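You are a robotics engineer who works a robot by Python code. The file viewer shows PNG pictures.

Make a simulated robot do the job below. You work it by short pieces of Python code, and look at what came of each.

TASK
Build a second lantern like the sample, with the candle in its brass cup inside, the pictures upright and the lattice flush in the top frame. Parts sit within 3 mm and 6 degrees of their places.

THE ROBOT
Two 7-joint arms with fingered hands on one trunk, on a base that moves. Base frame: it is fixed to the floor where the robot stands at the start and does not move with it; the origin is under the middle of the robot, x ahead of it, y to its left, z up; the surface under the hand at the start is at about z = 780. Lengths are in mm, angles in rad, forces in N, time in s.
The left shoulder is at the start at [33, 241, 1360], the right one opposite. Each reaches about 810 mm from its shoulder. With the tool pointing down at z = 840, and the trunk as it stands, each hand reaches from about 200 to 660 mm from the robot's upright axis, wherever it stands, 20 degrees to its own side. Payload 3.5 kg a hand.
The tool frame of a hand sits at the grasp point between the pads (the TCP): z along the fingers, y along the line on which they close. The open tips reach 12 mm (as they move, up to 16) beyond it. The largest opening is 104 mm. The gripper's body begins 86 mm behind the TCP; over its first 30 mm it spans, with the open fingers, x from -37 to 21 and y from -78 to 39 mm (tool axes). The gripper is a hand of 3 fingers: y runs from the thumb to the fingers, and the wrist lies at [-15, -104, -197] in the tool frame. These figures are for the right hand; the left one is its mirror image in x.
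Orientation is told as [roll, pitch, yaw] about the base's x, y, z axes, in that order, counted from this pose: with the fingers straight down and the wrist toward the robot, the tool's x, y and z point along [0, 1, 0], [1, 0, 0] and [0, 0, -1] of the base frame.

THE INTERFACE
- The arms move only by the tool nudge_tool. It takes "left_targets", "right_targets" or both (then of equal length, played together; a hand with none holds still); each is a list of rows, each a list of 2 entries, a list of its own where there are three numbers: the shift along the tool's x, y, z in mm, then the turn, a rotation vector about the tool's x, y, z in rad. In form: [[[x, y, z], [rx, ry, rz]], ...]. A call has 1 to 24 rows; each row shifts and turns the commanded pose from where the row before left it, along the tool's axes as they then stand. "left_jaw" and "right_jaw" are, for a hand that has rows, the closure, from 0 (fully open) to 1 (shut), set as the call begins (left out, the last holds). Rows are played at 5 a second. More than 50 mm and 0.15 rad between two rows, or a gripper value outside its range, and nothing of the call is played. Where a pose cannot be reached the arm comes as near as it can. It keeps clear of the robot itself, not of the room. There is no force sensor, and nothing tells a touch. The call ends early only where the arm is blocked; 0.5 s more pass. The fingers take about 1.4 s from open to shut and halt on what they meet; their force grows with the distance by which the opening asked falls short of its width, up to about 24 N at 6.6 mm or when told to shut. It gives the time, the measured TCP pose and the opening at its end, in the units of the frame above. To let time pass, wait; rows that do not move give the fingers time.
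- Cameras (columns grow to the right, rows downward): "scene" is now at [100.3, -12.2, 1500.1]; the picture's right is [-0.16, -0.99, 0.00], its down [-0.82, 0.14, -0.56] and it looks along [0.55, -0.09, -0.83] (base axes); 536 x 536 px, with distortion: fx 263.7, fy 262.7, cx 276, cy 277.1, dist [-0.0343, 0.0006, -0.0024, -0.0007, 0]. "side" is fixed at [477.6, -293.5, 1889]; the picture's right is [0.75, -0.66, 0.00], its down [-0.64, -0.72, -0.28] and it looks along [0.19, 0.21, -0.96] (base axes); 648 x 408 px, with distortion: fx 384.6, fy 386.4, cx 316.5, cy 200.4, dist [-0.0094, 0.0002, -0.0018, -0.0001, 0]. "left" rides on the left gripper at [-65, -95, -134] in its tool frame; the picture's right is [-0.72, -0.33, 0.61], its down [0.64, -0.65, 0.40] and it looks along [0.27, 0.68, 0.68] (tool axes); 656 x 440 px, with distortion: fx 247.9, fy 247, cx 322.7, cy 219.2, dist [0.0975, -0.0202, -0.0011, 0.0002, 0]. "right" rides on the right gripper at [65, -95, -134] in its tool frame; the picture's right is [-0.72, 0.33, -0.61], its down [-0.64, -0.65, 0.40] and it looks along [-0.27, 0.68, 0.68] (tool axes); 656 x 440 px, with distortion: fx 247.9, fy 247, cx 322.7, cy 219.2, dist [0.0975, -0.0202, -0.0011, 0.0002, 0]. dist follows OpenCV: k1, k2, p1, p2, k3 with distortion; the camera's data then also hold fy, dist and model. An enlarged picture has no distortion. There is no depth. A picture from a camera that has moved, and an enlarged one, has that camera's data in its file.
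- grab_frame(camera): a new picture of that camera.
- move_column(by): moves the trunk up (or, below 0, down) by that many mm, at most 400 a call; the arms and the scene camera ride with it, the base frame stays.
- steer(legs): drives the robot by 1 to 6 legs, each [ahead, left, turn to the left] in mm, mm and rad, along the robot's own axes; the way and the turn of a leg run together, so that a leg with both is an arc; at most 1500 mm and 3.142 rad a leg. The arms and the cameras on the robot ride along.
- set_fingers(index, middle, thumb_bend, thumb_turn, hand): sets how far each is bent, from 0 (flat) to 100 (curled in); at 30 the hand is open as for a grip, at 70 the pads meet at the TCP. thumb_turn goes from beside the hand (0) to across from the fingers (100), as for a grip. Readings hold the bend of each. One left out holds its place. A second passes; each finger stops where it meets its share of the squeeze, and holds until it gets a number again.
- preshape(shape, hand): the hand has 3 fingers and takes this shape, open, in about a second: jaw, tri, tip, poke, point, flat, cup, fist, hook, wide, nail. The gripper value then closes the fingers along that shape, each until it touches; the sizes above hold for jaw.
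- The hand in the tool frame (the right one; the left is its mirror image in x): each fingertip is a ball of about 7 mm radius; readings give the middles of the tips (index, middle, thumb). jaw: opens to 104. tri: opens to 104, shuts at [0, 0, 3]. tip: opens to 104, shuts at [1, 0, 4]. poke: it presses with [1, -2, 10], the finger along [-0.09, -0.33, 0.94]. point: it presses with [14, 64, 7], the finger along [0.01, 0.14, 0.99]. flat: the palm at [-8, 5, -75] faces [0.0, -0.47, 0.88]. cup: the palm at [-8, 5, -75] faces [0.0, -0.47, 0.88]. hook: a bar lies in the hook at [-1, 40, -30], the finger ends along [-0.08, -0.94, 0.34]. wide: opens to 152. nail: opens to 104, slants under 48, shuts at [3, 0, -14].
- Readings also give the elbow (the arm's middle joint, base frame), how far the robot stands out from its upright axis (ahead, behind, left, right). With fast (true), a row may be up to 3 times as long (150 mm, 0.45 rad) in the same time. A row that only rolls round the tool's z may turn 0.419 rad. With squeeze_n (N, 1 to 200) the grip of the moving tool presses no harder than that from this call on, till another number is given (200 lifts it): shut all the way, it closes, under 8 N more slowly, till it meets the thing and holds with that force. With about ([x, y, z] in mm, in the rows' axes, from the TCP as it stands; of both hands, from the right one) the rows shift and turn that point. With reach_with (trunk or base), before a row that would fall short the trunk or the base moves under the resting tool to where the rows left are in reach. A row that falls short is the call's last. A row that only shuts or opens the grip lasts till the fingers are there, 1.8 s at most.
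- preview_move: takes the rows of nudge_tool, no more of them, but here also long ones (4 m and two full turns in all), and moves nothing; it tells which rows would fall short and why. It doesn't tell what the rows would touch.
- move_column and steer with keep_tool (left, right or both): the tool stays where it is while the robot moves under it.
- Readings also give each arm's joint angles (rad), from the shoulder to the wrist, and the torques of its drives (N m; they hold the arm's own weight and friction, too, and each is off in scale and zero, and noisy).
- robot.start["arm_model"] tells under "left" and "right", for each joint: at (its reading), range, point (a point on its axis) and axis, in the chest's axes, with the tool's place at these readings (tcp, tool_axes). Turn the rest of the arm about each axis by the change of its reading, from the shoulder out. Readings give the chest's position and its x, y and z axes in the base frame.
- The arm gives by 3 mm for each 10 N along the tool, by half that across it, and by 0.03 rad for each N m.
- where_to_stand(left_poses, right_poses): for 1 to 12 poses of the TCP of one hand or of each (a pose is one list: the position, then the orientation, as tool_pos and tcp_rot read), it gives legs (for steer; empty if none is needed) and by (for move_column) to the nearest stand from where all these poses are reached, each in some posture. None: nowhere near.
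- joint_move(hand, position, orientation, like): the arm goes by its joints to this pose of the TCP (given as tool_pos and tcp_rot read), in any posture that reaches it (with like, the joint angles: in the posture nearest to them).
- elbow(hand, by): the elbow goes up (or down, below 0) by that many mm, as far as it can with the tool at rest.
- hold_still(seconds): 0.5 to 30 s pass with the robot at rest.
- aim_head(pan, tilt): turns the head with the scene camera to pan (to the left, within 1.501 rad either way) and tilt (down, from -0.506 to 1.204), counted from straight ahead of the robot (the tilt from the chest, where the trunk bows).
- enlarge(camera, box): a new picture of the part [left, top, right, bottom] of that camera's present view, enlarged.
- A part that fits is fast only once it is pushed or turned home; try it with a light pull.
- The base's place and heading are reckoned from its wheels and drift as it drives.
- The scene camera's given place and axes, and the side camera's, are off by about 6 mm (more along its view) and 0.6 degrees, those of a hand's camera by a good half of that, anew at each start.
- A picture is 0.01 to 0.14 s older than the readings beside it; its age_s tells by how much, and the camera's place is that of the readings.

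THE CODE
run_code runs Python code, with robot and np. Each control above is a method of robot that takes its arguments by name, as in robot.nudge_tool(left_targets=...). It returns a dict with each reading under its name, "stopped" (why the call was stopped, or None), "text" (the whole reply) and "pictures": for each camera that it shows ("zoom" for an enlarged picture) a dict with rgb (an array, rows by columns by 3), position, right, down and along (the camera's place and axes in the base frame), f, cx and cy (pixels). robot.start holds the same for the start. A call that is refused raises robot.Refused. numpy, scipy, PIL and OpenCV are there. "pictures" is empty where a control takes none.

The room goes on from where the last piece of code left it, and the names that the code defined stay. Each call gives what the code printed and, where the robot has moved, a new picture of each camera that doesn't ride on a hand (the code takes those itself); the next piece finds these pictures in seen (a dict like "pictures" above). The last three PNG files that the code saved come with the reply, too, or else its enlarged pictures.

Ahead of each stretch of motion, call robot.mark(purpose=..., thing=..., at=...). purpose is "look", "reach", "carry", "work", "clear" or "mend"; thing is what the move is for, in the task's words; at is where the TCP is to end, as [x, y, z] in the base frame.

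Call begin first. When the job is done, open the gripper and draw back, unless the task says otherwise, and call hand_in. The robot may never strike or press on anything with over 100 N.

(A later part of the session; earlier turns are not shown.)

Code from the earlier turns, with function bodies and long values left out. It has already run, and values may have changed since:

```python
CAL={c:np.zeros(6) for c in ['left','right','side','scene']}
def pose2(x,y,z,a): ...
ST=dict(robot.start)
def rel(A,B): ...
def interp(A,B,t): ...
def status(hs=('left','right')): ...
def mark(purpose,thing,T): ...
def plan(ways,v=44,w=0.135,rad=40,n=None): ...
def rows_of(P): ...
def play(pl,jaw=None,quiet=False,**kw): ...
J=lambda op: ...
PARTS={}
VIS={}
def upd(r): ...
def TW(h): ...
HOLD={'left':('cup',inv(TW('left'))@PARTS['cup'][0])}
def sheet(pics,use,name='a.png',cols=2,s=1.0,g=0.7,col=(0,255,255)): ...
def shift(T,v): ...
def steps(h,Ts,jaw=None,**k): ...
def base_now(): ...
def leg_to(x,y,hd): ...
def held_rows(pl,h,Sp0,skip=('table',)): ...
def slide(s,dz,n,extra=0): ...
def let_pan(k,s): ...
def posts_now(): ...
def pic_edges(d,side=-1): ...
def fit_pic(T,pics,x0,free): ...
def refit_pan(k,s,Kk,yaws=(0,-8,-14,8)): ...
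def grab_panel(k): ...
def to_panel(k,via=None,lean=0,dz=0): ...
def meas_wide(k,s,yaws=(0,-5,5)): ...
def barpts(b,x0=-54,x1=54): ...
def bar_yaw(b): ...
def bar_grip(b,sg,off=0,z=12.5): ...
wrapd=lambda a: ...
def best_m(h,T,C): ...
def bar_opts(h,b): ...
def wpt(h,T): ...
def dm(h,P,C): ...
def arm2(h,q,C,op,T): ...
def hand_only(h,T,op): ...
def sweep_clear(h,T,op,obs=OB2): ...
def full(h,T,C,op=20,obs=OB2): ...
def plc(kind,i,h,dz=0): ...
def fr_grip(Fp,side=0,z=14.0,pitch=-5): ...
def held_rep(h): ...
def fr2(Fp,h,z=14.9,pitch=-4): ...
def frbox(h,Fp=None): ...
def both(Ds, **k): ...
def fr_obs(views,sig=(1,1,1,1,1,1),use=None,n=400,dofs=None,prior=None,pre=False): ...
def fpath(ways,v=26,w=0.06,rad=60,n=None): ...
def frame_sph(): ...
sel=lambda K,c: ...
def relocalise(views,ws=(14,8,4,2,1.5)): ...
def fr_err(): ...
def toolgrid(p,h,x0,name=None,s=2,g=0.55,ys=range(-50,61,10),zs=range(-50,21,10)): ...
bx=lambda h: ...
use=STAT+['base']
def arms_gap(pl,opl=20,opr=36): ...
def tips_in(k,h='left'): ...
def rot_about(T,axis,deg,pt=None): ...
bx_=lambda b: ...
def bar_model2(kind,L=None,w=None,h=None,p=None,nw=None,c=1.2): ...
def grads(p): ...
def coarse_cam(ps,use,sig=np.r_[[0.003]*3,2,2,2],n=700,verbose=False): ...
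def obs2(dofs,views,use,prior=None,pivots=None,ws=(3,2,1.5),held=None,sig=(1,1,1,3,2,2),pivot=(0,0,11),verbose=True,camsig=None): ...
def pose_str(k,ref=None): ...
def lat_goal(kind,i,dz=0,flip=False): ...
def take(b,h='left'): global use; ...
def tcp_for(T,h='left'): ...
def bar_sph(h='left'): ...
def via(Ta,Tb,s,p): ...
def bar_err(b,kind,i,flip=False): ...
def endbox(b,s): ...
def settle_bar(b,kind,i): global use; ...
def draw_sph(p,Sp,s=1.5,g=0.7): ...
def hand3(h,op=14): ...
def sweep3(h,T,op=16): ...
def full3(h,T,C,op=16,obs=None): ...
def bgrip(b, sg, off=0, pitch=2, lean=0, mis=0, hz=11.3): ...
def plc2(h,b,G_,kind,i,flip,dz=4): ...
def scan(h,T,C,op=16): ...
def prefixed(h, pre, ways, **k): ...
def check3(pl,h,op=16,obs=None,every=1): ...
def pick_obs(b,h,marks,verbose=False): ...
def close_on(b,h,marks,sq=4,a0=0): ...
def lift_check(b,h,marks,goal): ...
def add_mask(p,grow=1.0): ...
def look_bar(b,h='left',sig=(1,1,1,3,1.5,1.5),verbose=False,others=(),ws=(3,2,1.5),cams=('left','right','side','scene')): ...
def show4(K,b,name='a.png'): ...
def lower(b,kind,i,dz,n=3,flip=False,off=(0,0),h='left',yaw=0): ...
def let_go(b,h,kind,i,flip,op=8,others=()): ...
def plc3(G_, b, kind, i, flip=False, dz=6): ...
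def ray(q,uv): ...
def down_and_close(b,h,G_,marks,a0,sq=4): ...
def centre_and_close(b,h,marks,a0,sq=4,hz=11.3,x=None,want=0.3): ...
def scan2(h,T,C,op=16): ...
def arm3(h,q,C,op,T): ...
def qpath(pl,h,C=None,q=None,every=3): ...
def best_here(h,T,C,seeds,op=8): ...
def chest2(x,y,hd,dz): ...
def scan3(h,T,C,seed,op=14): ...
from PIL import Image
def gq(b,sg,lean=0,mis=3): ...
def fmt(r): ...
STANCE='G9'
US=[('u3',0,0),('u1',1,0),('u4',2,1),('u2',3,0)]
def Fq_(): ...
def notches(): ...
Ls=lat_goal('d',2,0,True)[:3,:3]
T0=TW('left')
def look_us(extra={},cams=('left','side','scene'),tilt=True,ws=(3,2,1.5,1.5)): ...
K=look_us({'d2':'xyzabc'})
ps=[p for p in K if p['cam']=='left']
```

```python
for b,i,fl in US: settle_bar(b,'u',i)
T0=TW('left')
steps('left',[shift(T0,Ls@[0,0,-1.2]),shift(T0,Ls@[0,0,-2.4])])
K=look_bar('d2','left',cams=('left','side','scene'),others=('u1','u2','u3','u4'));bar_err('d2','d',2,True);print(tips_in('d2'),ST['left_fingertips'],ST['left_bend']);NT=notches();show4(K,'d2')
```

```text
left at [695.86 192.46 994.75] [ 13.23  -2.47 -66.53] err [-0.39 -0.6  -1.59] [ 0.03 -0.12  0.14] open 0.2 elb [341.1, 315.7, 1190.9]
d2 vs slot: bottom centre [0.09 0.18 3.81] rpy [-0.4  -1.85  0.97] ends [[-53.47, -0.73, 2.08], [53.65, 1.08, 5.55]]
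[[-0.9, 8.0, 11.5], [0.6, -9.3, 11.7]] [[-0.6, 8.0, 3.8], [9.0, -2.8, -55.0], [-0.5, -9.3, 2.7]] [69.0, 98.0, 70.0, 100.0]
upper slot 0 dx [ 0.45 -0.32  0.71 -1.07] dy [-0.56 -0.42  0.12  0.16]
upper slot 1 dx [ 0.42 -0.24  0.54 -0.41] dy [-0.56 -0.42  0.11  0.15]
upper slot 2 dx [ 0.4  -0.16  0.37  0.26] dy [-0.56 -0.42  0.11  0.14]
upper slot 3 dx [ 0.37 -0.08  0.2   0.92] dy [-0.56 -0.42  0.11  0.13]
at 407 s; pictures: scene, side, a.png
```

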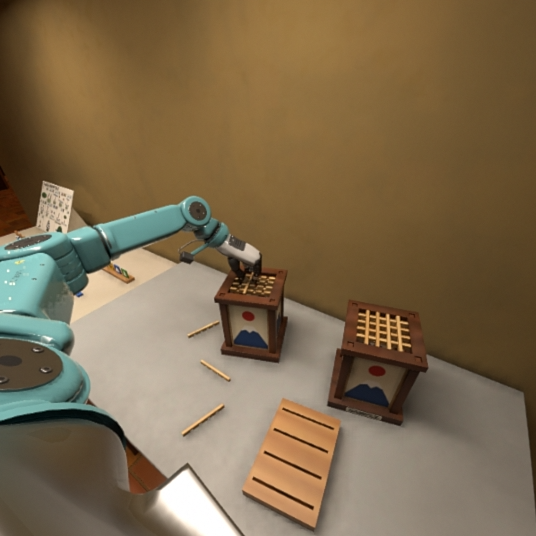

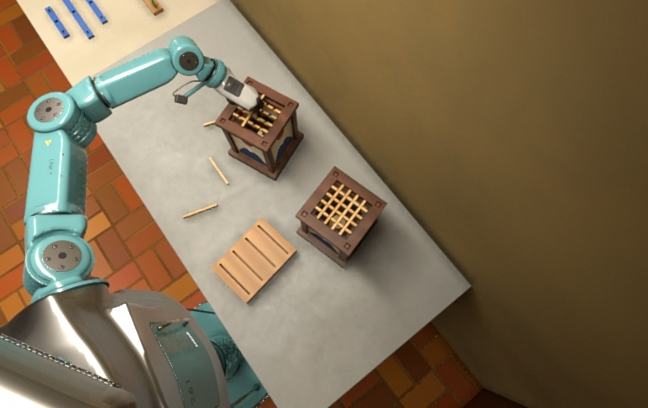

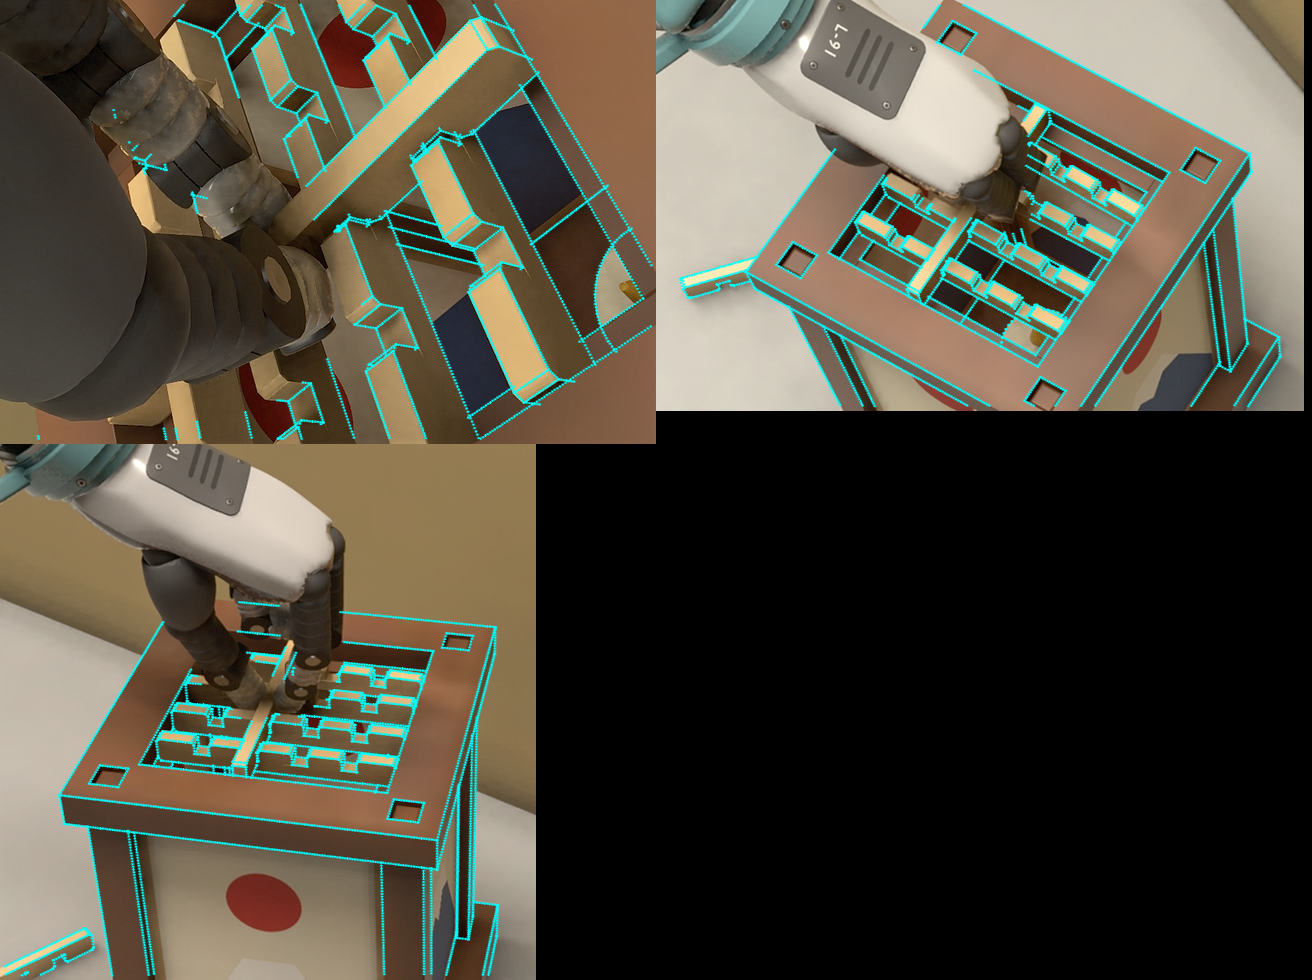

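```python
def let_go2(b,h,i,flip,op=8,others=('u1','u2','u3','u4')):
    mark('clear','lattice bar',shift(TW(h),[0,0,40]))
    upd(robot.nudge_tool(**{h+'_targets':[[[0,0,0],[0,0,0]]],h+'_jaw':J(op)}));print(ST[h+'_fingertips'],ST[h+'_bend'],ST[h+'_opening'],ST['time_s'])
    HOLD.pop(h,None);P=PARTS[b][0];PARTS[b][0]=pose2(P[0,3],P[1,3],lat_goal('d',i)[2,3]+1.5,bar_yaw(b))
    K=look_bar(b,h,sig=(0.5,0.5,2.5,1.5,2,1),others=others,cams=('left','side','scene'));bar_err(b,'d',i,flip);print(tips_in(b,h));notches();return K
K=let_go2('d2','left',2,True,op=9);show4(K,'d2')
```

```text
[[-1.2, 10.8, 4.2], [8.3, -4.3, -50.0], [0.2, -13.1, 2.6]] [66.0, 95.0, 66.0, 100.0] 10.0 408.2
d2 vs slot: bottom centre [-0.39  0.75  0.18] rpy [1.28 0.   0.22] ends [[-53.99, 0.54, 0.18], [53.2, 0.96, 0.17]]
[[-0.6, 10.6, 14.5], [0.5, -13.3, 15.9]]
upper slot 0 dx [ 0.43 -0.12  1.48 -0.89] dy [-0.55 -0.53 -0.1  -0.27]
upper slot 1 dx [ 0.41  0.01  1.15 -0.26] dy [-0.55 -0.54 -0.1  -0.28]
upper slot 2 dx [0.39 0.15 0.83 0.36] dy [-0.55 -0.54 -0.1  -0.29]
upper slot 3 dx [0.37 0.29 0.5  0.99] dy [-0.55 -0.54 -0.1  -0.29]
at 408 s; pictures: scene, side, a.png
```

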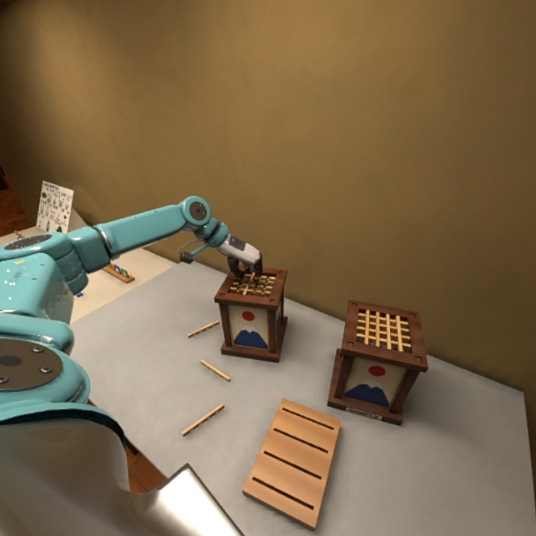

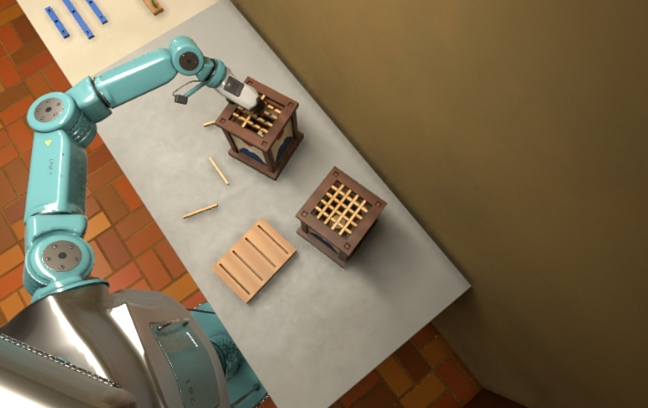

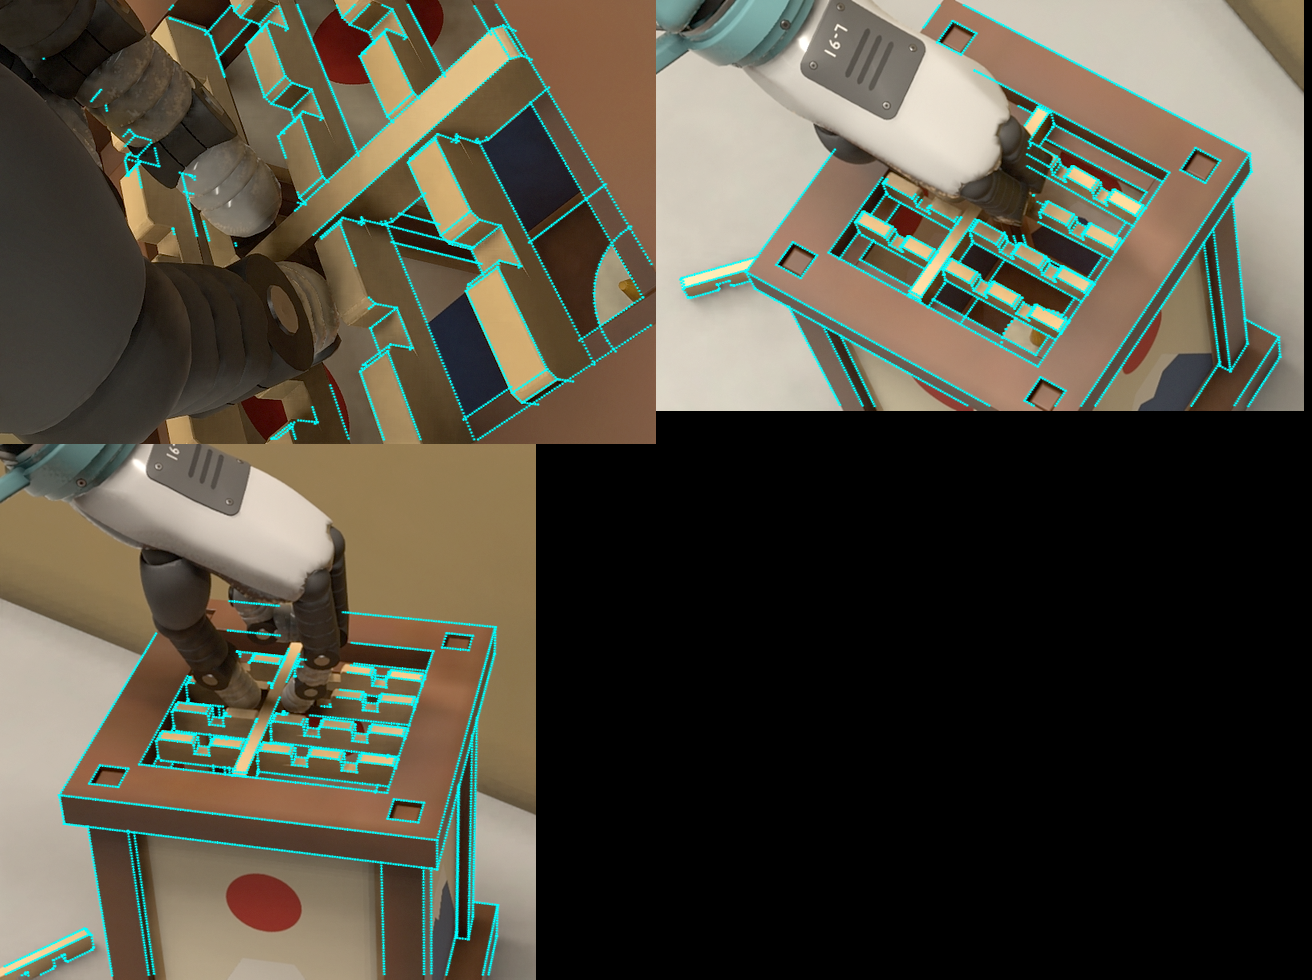

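```python
settle_bar('d2','d',2)
T0=TW('left');steps('left',[shift(T0,Ls@[x,0,z]) for x,z in ((0.8,4),(2,13),(3,32),(3,50))])
K=look_us({'d2':'xyzabc'},tilt=False);bar_err('d2','d',2,True);NT=notches();print(pose_str('frame'));show4(K,'d2')
print(base_now()[:3,3],leg_to(108,45,-13.3))
```

```text
left at [ 691.83  190.44 1046.75] [ 13.23  -2.47 -66.53] err [-1.68 -1.7   0.28] [ 0.04 -0.12  0.19] open 10.0 elb [340.1, 318.5, 1202.8]
d2 vs slot: bottom centre [-0.49  0.62  0.19] rpy [0.31 0.15 0.37] ends [[-54.08, 0.28, 0.33], [53.11, 0.97, 0.05]]
upper slot 0 dx [ 0.33 -0.02  1.02 -0.85] dy [-0.52 -0.5  -0.49 -0.3 ]
upper slot 1 dx [ 0.34  0.12  0.79 -0.21] dy [-0.52 -0.5  -0.49 -0.31]
upper slot 2 dx [0.36 0.25 0.56 0.42] dy [-0.52 -0.5  -0.5  -0.32]
upper slot 3 dx [0.37 0.38 0.33 1.06] dy [-0.52 -0.5  -0.5  -0.33]
frame at [699.4  182.64 973.85] rpy [-0.04  0.   17.96]
[  94.2  -172.18    0.05] [-36.64816142071131, 214.50719375705629, 0.0010825960071077884]
at 410 s; pictures: scene, side, a.png
```

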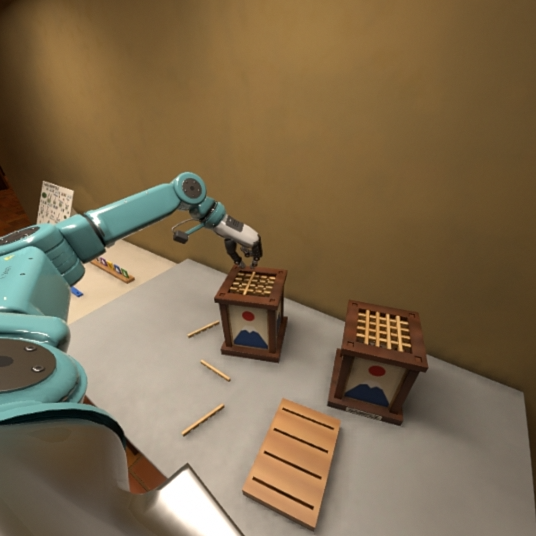

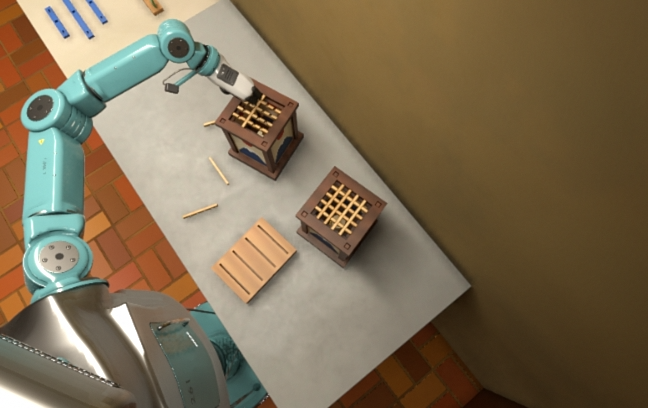

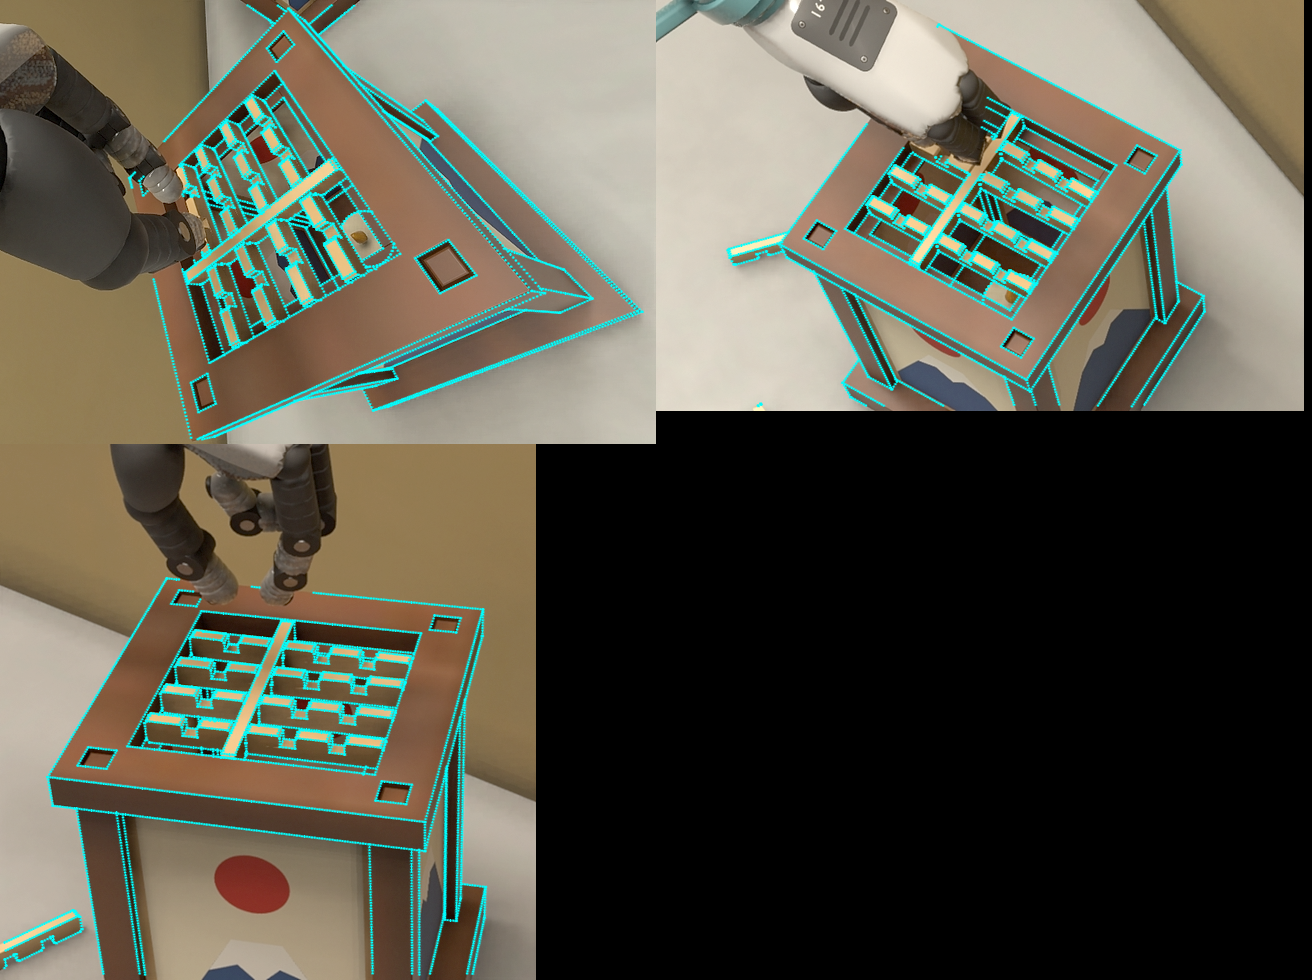

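```python
settle_bar('d2','d',2)
G1=bgrip('d1',-1,0,5,0,4);mark('reach','lattice bar',G1)
r=upd(robot.steer(legs=[leg_to(108,45,-13.3)]));print(r['stopped'],ST['robot x, y, heading'])
CAL['G10']=CAL[STANCE].copy();STANCE='G10';VIS.clear()
r=upd(robot.aim_head(pan=0.45,tilt=0.65));status()
Ks=relocalise({'left':['frame','base','sample'],'scene':['frame','base','sample','rack']},ws=(20,14,8,4,2,1.5))
K=pick_obs('d1','left',['frame','base']);print(pose_str('d1'));show4(K,'d1')
```

```text
None [110.3, 51.0, -0.211]
left [ 706.47  414.73 1046.42] [ 13.34  -2.36 -66.36] open 10.0 q [ 1.07  1.38 -0.83  1.43  1.9  -1.14 -1.08] elb [350.9, 541.8, 1202.6]
right [ 461.3  -358.21  992.65] [ -0.07  -0.06 -16.17] open 8.0 q [ 0.46  1.14 -0.35  2.3   0.79 -1.44  0.86] elb [133.9, -476.4, 1114.5]
  le:1613/1667(0.23) le:1117/1135(0.23) le:1717/1811(0.26)
  left adj [0.22 0.02 0.11] [-1.36 -0.86  2.24] sd [0.17 0.2  0.18 0.06 0.06 0.07]
  sc:1860/1963(0.28) sc:1080/1110(0.22) sc:1069/1085(0.14) sc:438/447(0.13)
  scene adj [0.   0.22 0.15] [ 1.5   0.29 -0.97] sd [0.25 0.28 0.12 0.18 0.15 0.09]
left [ 0.02 -0.03 -0.18] [ 0.43 -0.4   2.48] sd [0.14 0.11 0.15]
right [-0.22  0.2  -0.07] [ 0.45 -1.95 -0.73] sd [0.16 0.16 0.16]
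scene [-0.08 -0.29 -0.12] [ 0.5   7.87 -4.77] sd [0.17 0.19 0.19]
G10 [-0.01  0.   -1.16] [-3.12  4.21  0.04] rms [0.06 0.07 0.06 0.63 0.66 0.66]
TW [ 706.4   413.22 1046.76] TR [ 708.09  412.09 1046.43] tips [[38.2, 79.3, 263.9], [21.2, 96.2, 264.8]] closed [[38.0, 81.0, 264.5], [22.7, 94.7, 264.5]] [66.0, 93.0, 66.0, 100.0] 10.0
d1 at [643.18 346.39 778.94] rpy [  0.     0.   -24.22]
at 413 s; pictures: scene, side, a.png
```

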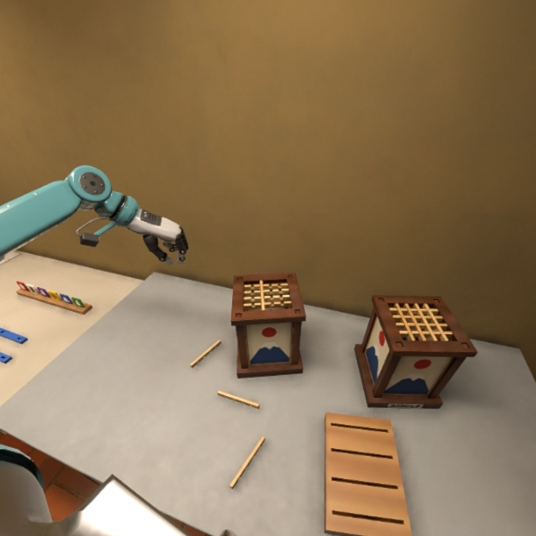

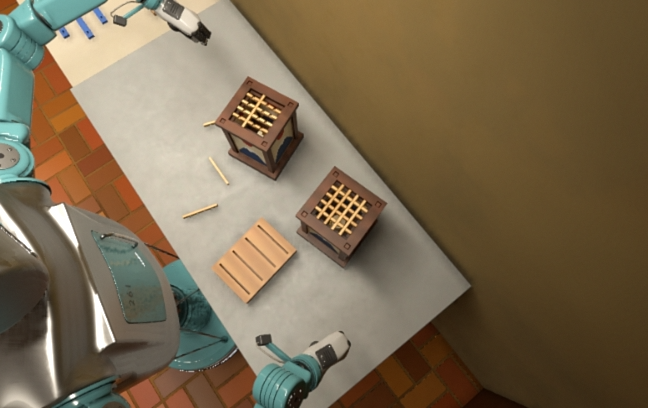

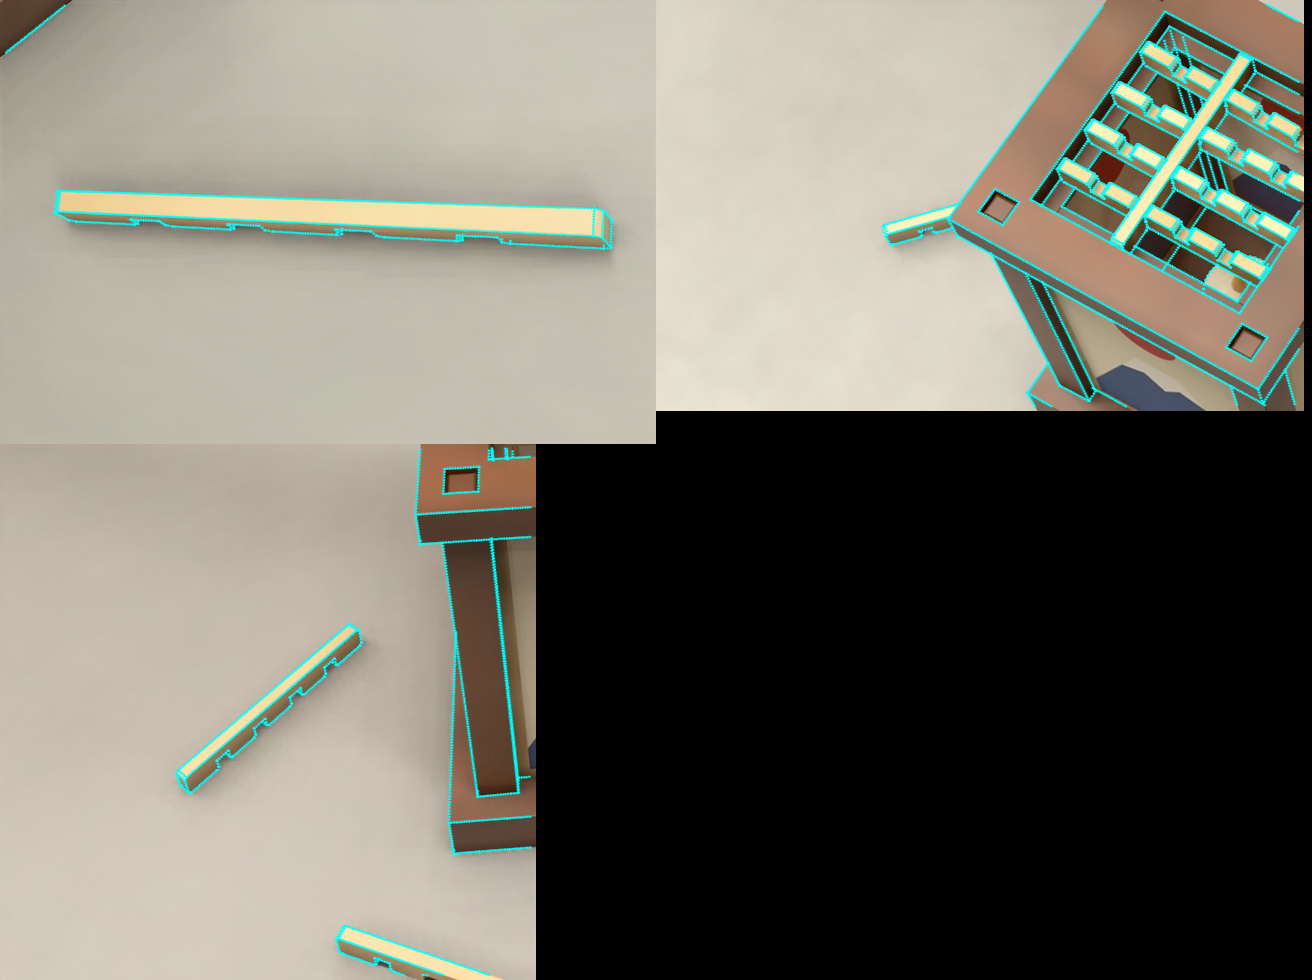

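```python
G1=bgrip('d1',-1,0,4,0,4,hz=11.2);Hv=shift(G1,[0,0,28]);w1=shift(G1,[0,8,110])
pl=plan({'left':[w1,Hv]},v=44);check3(pl,'left',15,every=2);r=robot.preview_move(left_targets=rows_of(pl['left'])+[rel(Hv,G1)]);print(r['text'])
if 'every row' in r['text']:
    mark('reach','lattice bar',G1);play(pl,jaw={'left':J(15)},squeeze_n=13)
    K=pick_obs('d1','left',['frame','base']);print(pose_str('d1'));show4(K,'d1')
```

```text
0 [ 702.  409. 1036.] m0.84 e0.0 elb [ 361.  537. 1201.] hand (113.5, 'top', 10) arm (277.1, 'wall', 0)
2 [682. 390. 992.] m0.72 e0.0 elb [ 378.  524. 1183.] hand (87.4, 'top', 12) arm (259.1, 'wall', 0)
4 [661. 370. 944.] m0.58 e0.0 elb [ 398.  505. 1161.] hand (71.0, 'top', 17) arm (211.7, 'top', 2)
6 [643. 352. 878.] m0.52 e0.0 elb [ 417.  477. 1133.] hand (54.0, 'top', 26) arm (144.0, 'top', 2)
8 [643. 346. 821.] m0.59 e0.0 elb [ 423.  457. 1109.] hand (60.6, 'P3', 26) arm (112.8, 'top', 2)
every row is in reach
left fingertips at the last pose, as now bent (base frame): [[636.0, 344.0, 788.0], [648.0, 351.0, 841.0], [645.0, 366.0, 791.0]]
left at [644.82 345.83 820.44] [  -0.29    4.12 -110.26] err [ 1.86  0.03 -0.96] [ 0.21  0.23 -0.01] open 15.5 elb [419.4, 457.4, 1108.6]
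TW [643.98 346.87 820.48] TR [644.82 345.83 820.44] tips [[0.7, -13.3, 36.8], [-0.2, 15.8, 39.5]] closed [[1.3, -8.6, 37.1], [-0.1, 11.8, 39.3]] [64.0, 93.0, 64.0, 100.0] 15.5
d1 at [643.12 346.56 778.94] rpy [  0.     0.   -24.09]
at 416 s; pictures: scene, side, a.png
```

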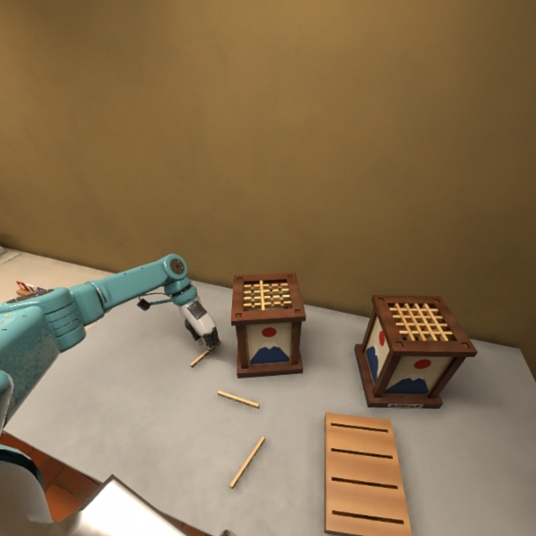

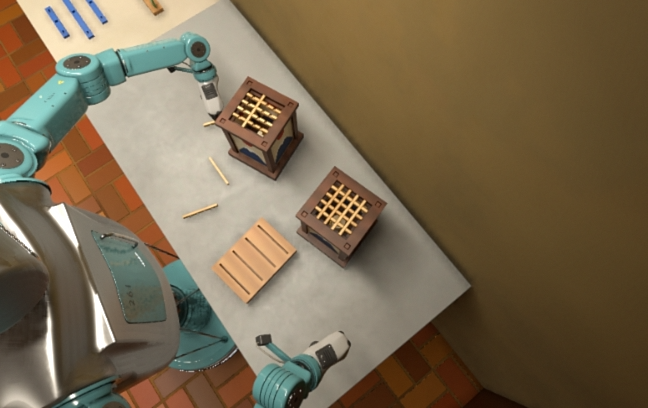

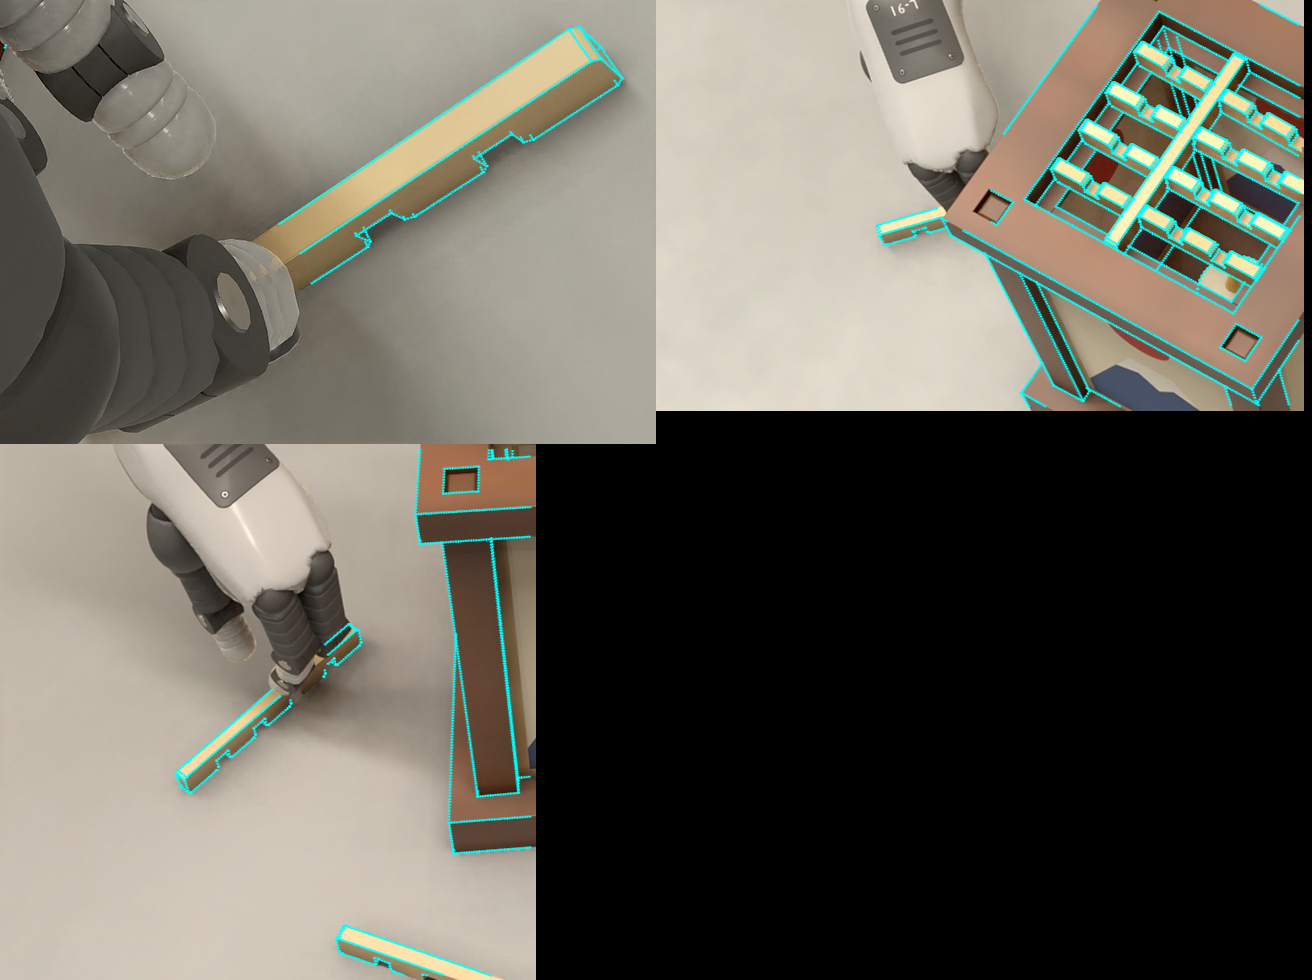

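```python
G1=bgrip('d1',-1,0,4,0,4,hz=11.2)
K,ok=down_and_close('d1','left',G1,['frame','base'],a0=5);print(ok)
if ok: K=lift_check('d1','left',['frame','base'],lat_goal('d',1,5,False))
show4(K,'d1')
```

```text
left at [643.27 343.46 794.34] [   0.28    3.77 -109.97] err [ 0.36 -2.51  0.94] [-0.31 -0.19  0.1 ] open 15.5 elb [420.7, 447.9, 1094.7]
TW [642.58 343.18 792.66] TR [643.27 343.46 794.34] tips [[1.1, -17.1, 9.1], [-0.1, 12.0, 11.6]] closed [[1.6, -12.3, 9.3], [0.1, 8.0, 11.4]] [64.0, 93.0, 64.0, 100.0] 15.5
offset toward the index 2.16, mean height 10.38
False
at 417 s; pictures: scene, side, a.png
```

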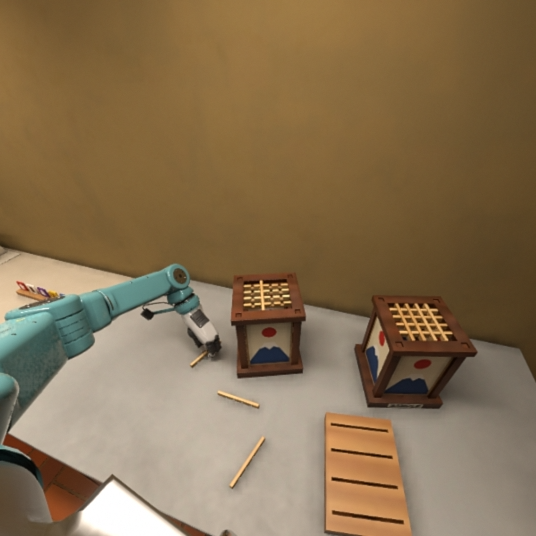

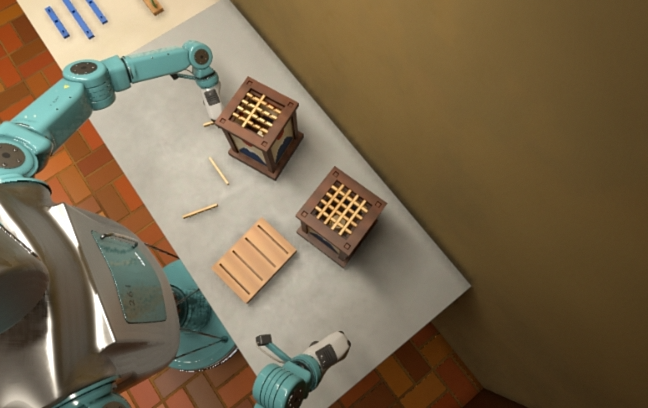

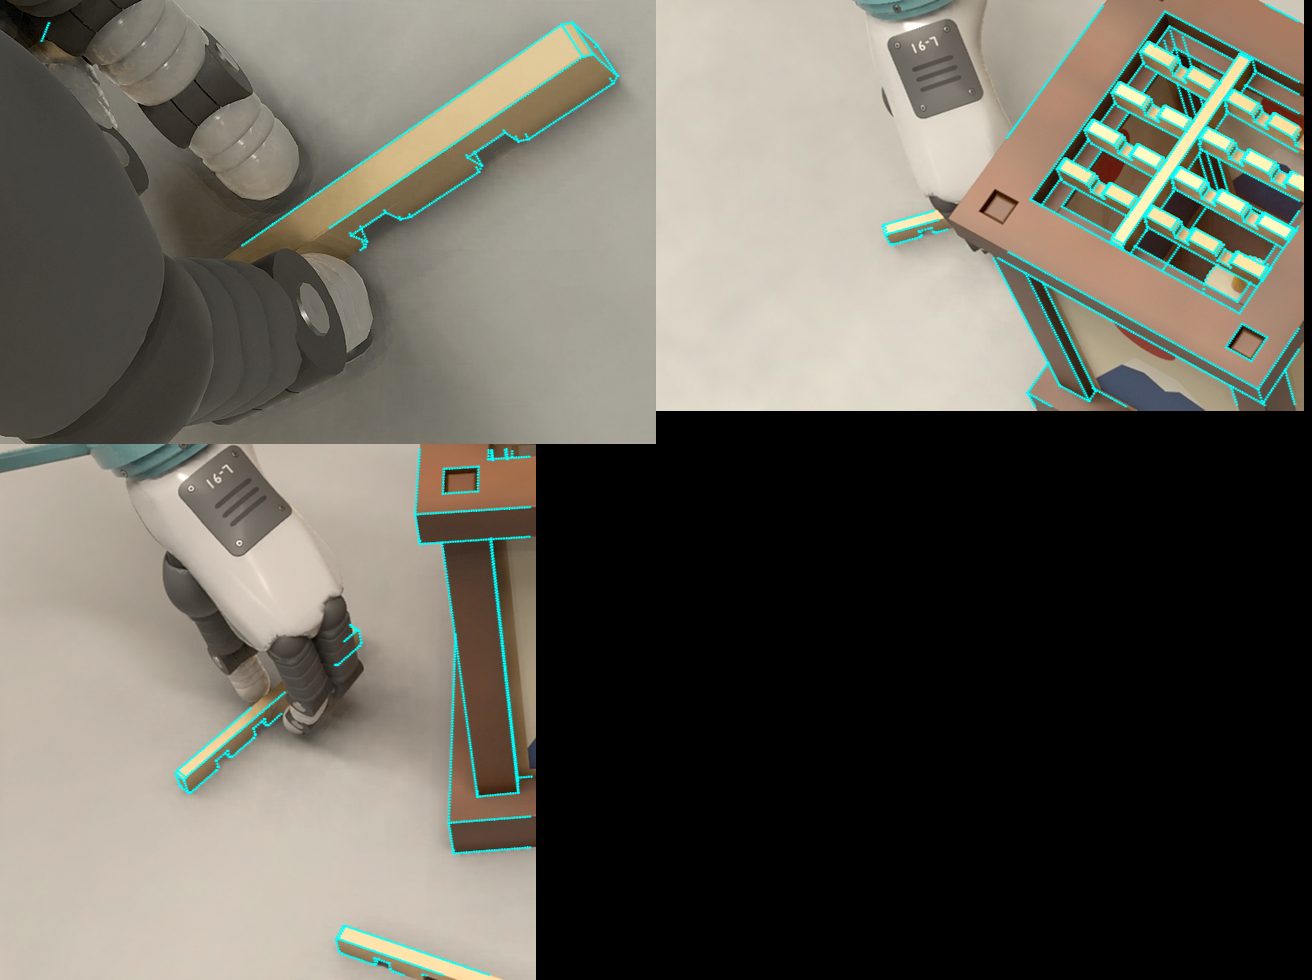

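```python
K,ok=centre_and_close('d1','left',['frame','base'],a0=5,hz=11.1,x=0.3,want=0.6);print(ok)
if ok: K=lift_check('d1','left',['frame','base'],lat_goal('d',1,5,False))
show4(K,'d1')
```

```text
left at [644.58 344.03 794.64] [   0.28    3.77 -109.97] err [ 1.85 -0.8   1.25] [ 0.12 -0.   -0.04] open 15.5 elb [420.7, 447.9, 1094.7]
TW [642.92 344.4  793.8 ] TR [644.58 344.03 794.64] tips [[0.9, -15.8, 10.2], [-0.2, 13.3, 12.8]] closed [[1.4, -11.1, 10.4], [-0.1, 9.3, 12.6]] [64.0, 93.0, 64.0, 100.0] 15.5
offset toward the index 0.88, mean height 11.52
left opening 2.9 tips [[-0.9, 7.0, 3.7], [8.2, -2.6, -49.6], [0.3, -9.8, 3.3]] bend [68.0, 95.0, 67.0, 100.0] t 418.6
d1 at [-0.01  1.06  0.84] rpy [6.1  0.05 0.23] [[0.5, -8.1, 11.4], [0.5, 8.7, 11.1]]
True
left at [644.99 344.53 807.04] [   0.46    3.89 -109.91] err [ 1.73 -0.15  0.63] [-0.07 -0.18  0.09] open 2.5 elb [418.0, 454.8, 1103.4]
d1 at [643.34 347.69 791.65] rpy [  5.59  -0.07 -24.1 ] [[-0.0, -7.3, 11.8], [0.5, 8.7, 11.8]] change in hand [ 0.02 -0.1  -0.59] [-0.61 -0.05 -0.02] 2.5
at 419 s; pictures: scene, side, a.png
```

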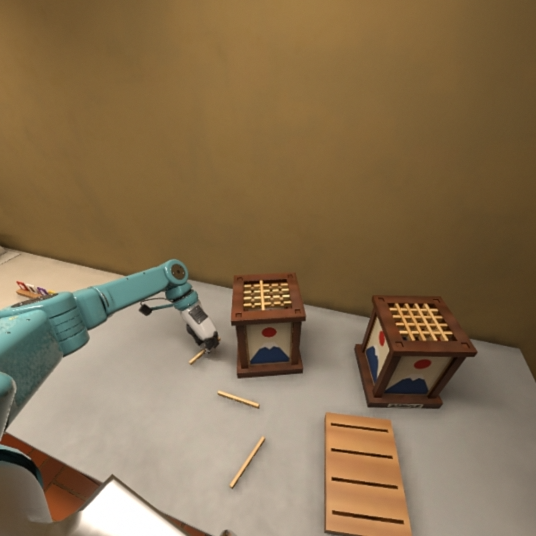

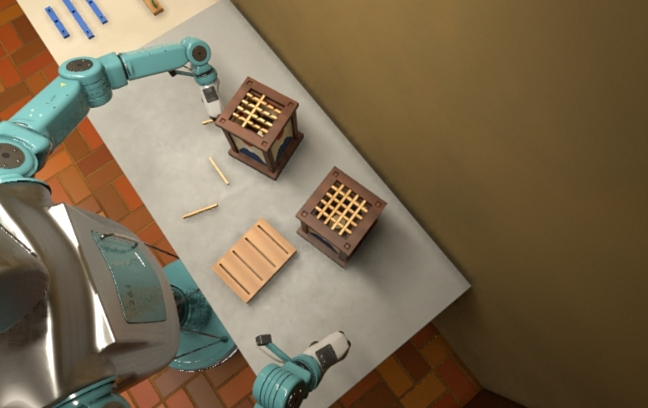

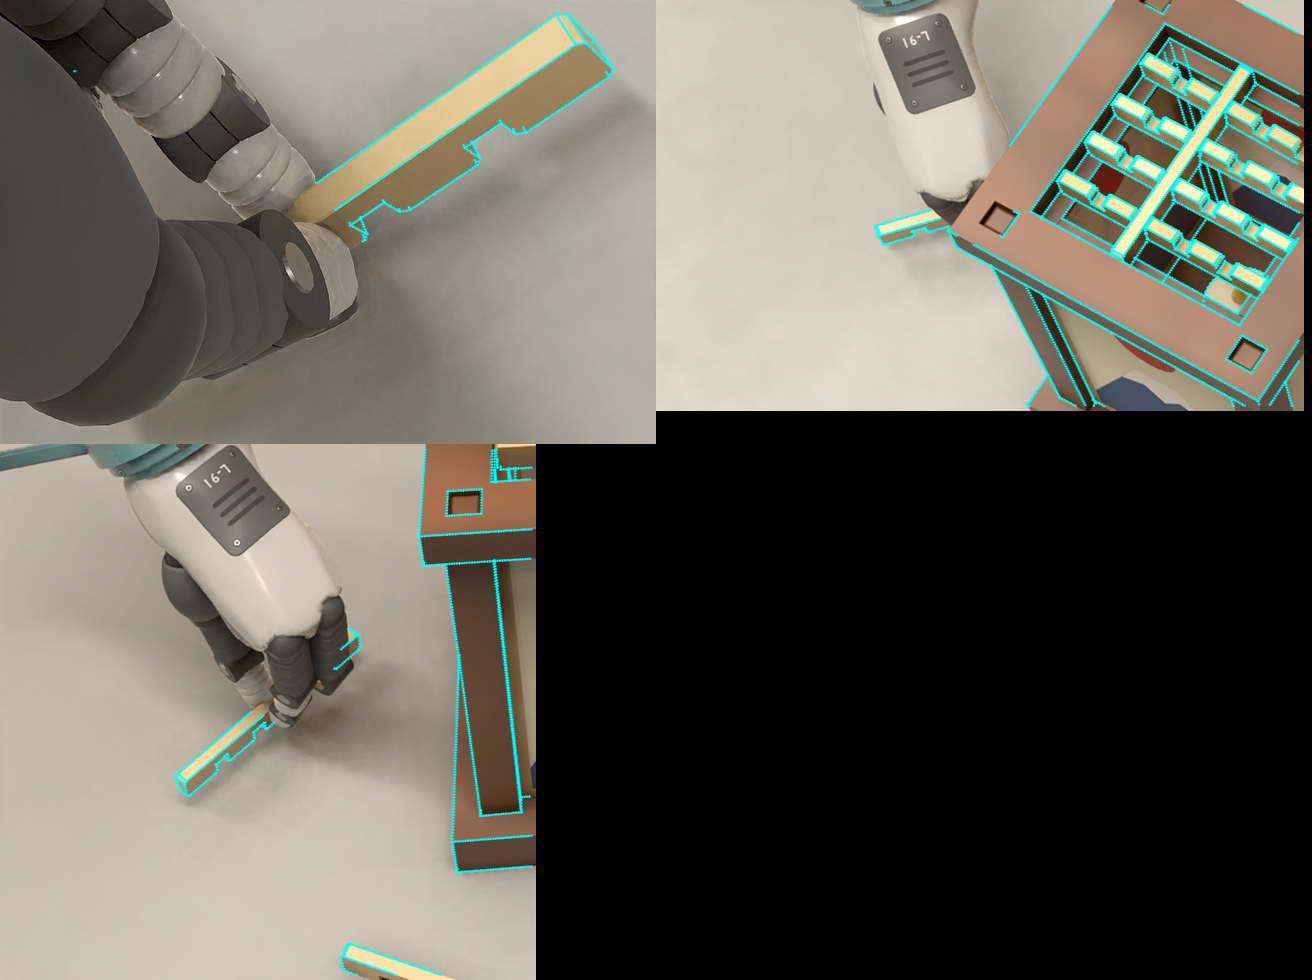

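```python
def carry_to(b,i,flip,mid,off=(0,0),yaw=0,dz=17,go=True):
    Tg=tcp_for(lat_goal('d',i,dz,flip)@pose2(off[0],off[1],0,yaw),'left');T0=TW('left')
    pl=plan({'left':mid(T0,Tg)+[shift(Tg,[0,0,24]),shift(Tg,[0,0,7])]},v=42,rad=30);pl['left']+=[shift(Tg,[0,0,z]) for z in (3,0.8,0)]
    held_rows(pl,'left',bar_sph('left'));check3(pl,'left',8,every=3);r=robot.preview_move(left_targets=rows_of(pl['left'])[:24]);print(r['text'][:200],len(pl['left']))
    return pl,'every row' in r['text']
def mid1(T0,Tg):
    w=interp(T0,Tg,0.18);w[2,3]=1040;return [shift(T0,[0,0,120]),w]
pl,ok=carry_to('d1',1,False,mid1,off=(0.3,-0.45))
```

```text
49:base 63:postFL 63:postFL 59:postFL 40:top 34:top 36:top 32:top 30:top 29:top 26:top 11:top 7:top 4:top 4:top
0 [643. 345. 825.] m0.59 e0.0 elb [ 421.  460. 1110.] hand (60.1, 'P3', 26) arm (114.3, 'top', 2)
3 [645. 341. 940.] m0.45 e0.0 elb [ 415.  488. 1153.] hand (46.3, 'top', 17) arm (180.4, 'top', 2)
6 [ 661.  294. 1039.] m0.42 e0.0 elb [ 430.  482. 1181.] hand (44.8, 'top', 9) arm (214.8, 'wall', 0)
9 [ 693.  202. 1035.] m0.72 e0.0 elb [ 450.  456. 1171.] hand (32.2, 'top', 0) arm (206.7, 'top', 0)
12 [ 704.  171. 1013.] m0.84 e0.0 elb [ 457.  444. 1160.] hand (9.7, 'top', 0) arm (179.2, 'top', 4)
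14 [ 704.  171. 1010.] m0.85 e0.0 elb [ 456.  444. 1158.] hand (6.7, 'top', 0) arm (176.4, 'top', 0)
every row is in reach
left fingertips at the last pose, as now bent (base frame): [[707.0, 176.0, 1006.0], [711.0, 189.0, 1064.0], [701.0, 191.0, 1007.0]] 16
at 419 s; pictures: scene, side
```

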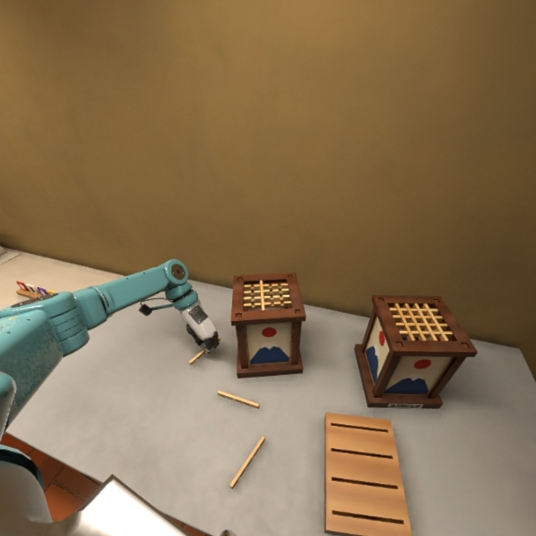

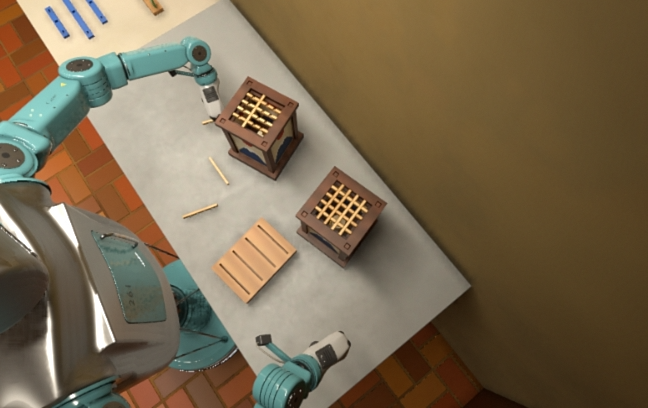

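```python
play(pl);PARTS['d1'][0]=TW('left')@HOLD['left'][1]
K=look_bar('d1','left',ws=(4,2,1.5),cams=('left','side','scene'),others=('u1','u2','u3','u4','d2'));bar_err('d1','d',1,False);print(tips_in('d1'),ST['left_bend']);NT=notches();show4(K,'d1')
```

```text
left at [ 706.2   171.18 1009.26] [ -0.06  -1.38 -67.8 ] err [ 1.78  0.06 -0.82] [0.21 0.02 0.16] open 1.2 elb [452.3, 445.8, 1156.9]
d1 vs slot: bottom centre [ 0.83  0.16 18.41] rpy [ 4.68 -0.97  1.51] ends [[-52.74, -1.26, 17.51], [54.4, 1.57, 19.32]]
[[-0.0, -8.0, 11.2], [-0.7, 8.9, 10.5]] [67.0, 98.0, 68.0, 100.0]
upper slot 0 dx [ 0.27 -0.02  1.04 -0.92] dy [-0.55 -0.55 -0.51 -0.33]
upper slot 1 dx [ 0.29  0.1   0.82 -0.26] dy [-0.55 -0.55 -0.51 -0.34]
upper slot 2 dx [0.32 0.21 0.59 0.4 ] dy [-0.55 -0.55 -0.51 -0.35]
upper slot 3 dx [0.34 0.32 0.37 1.06] dy [-0.55 -0.55 -0.51 -0.36]
at 423 s; pictures: scene, side, a.png
```

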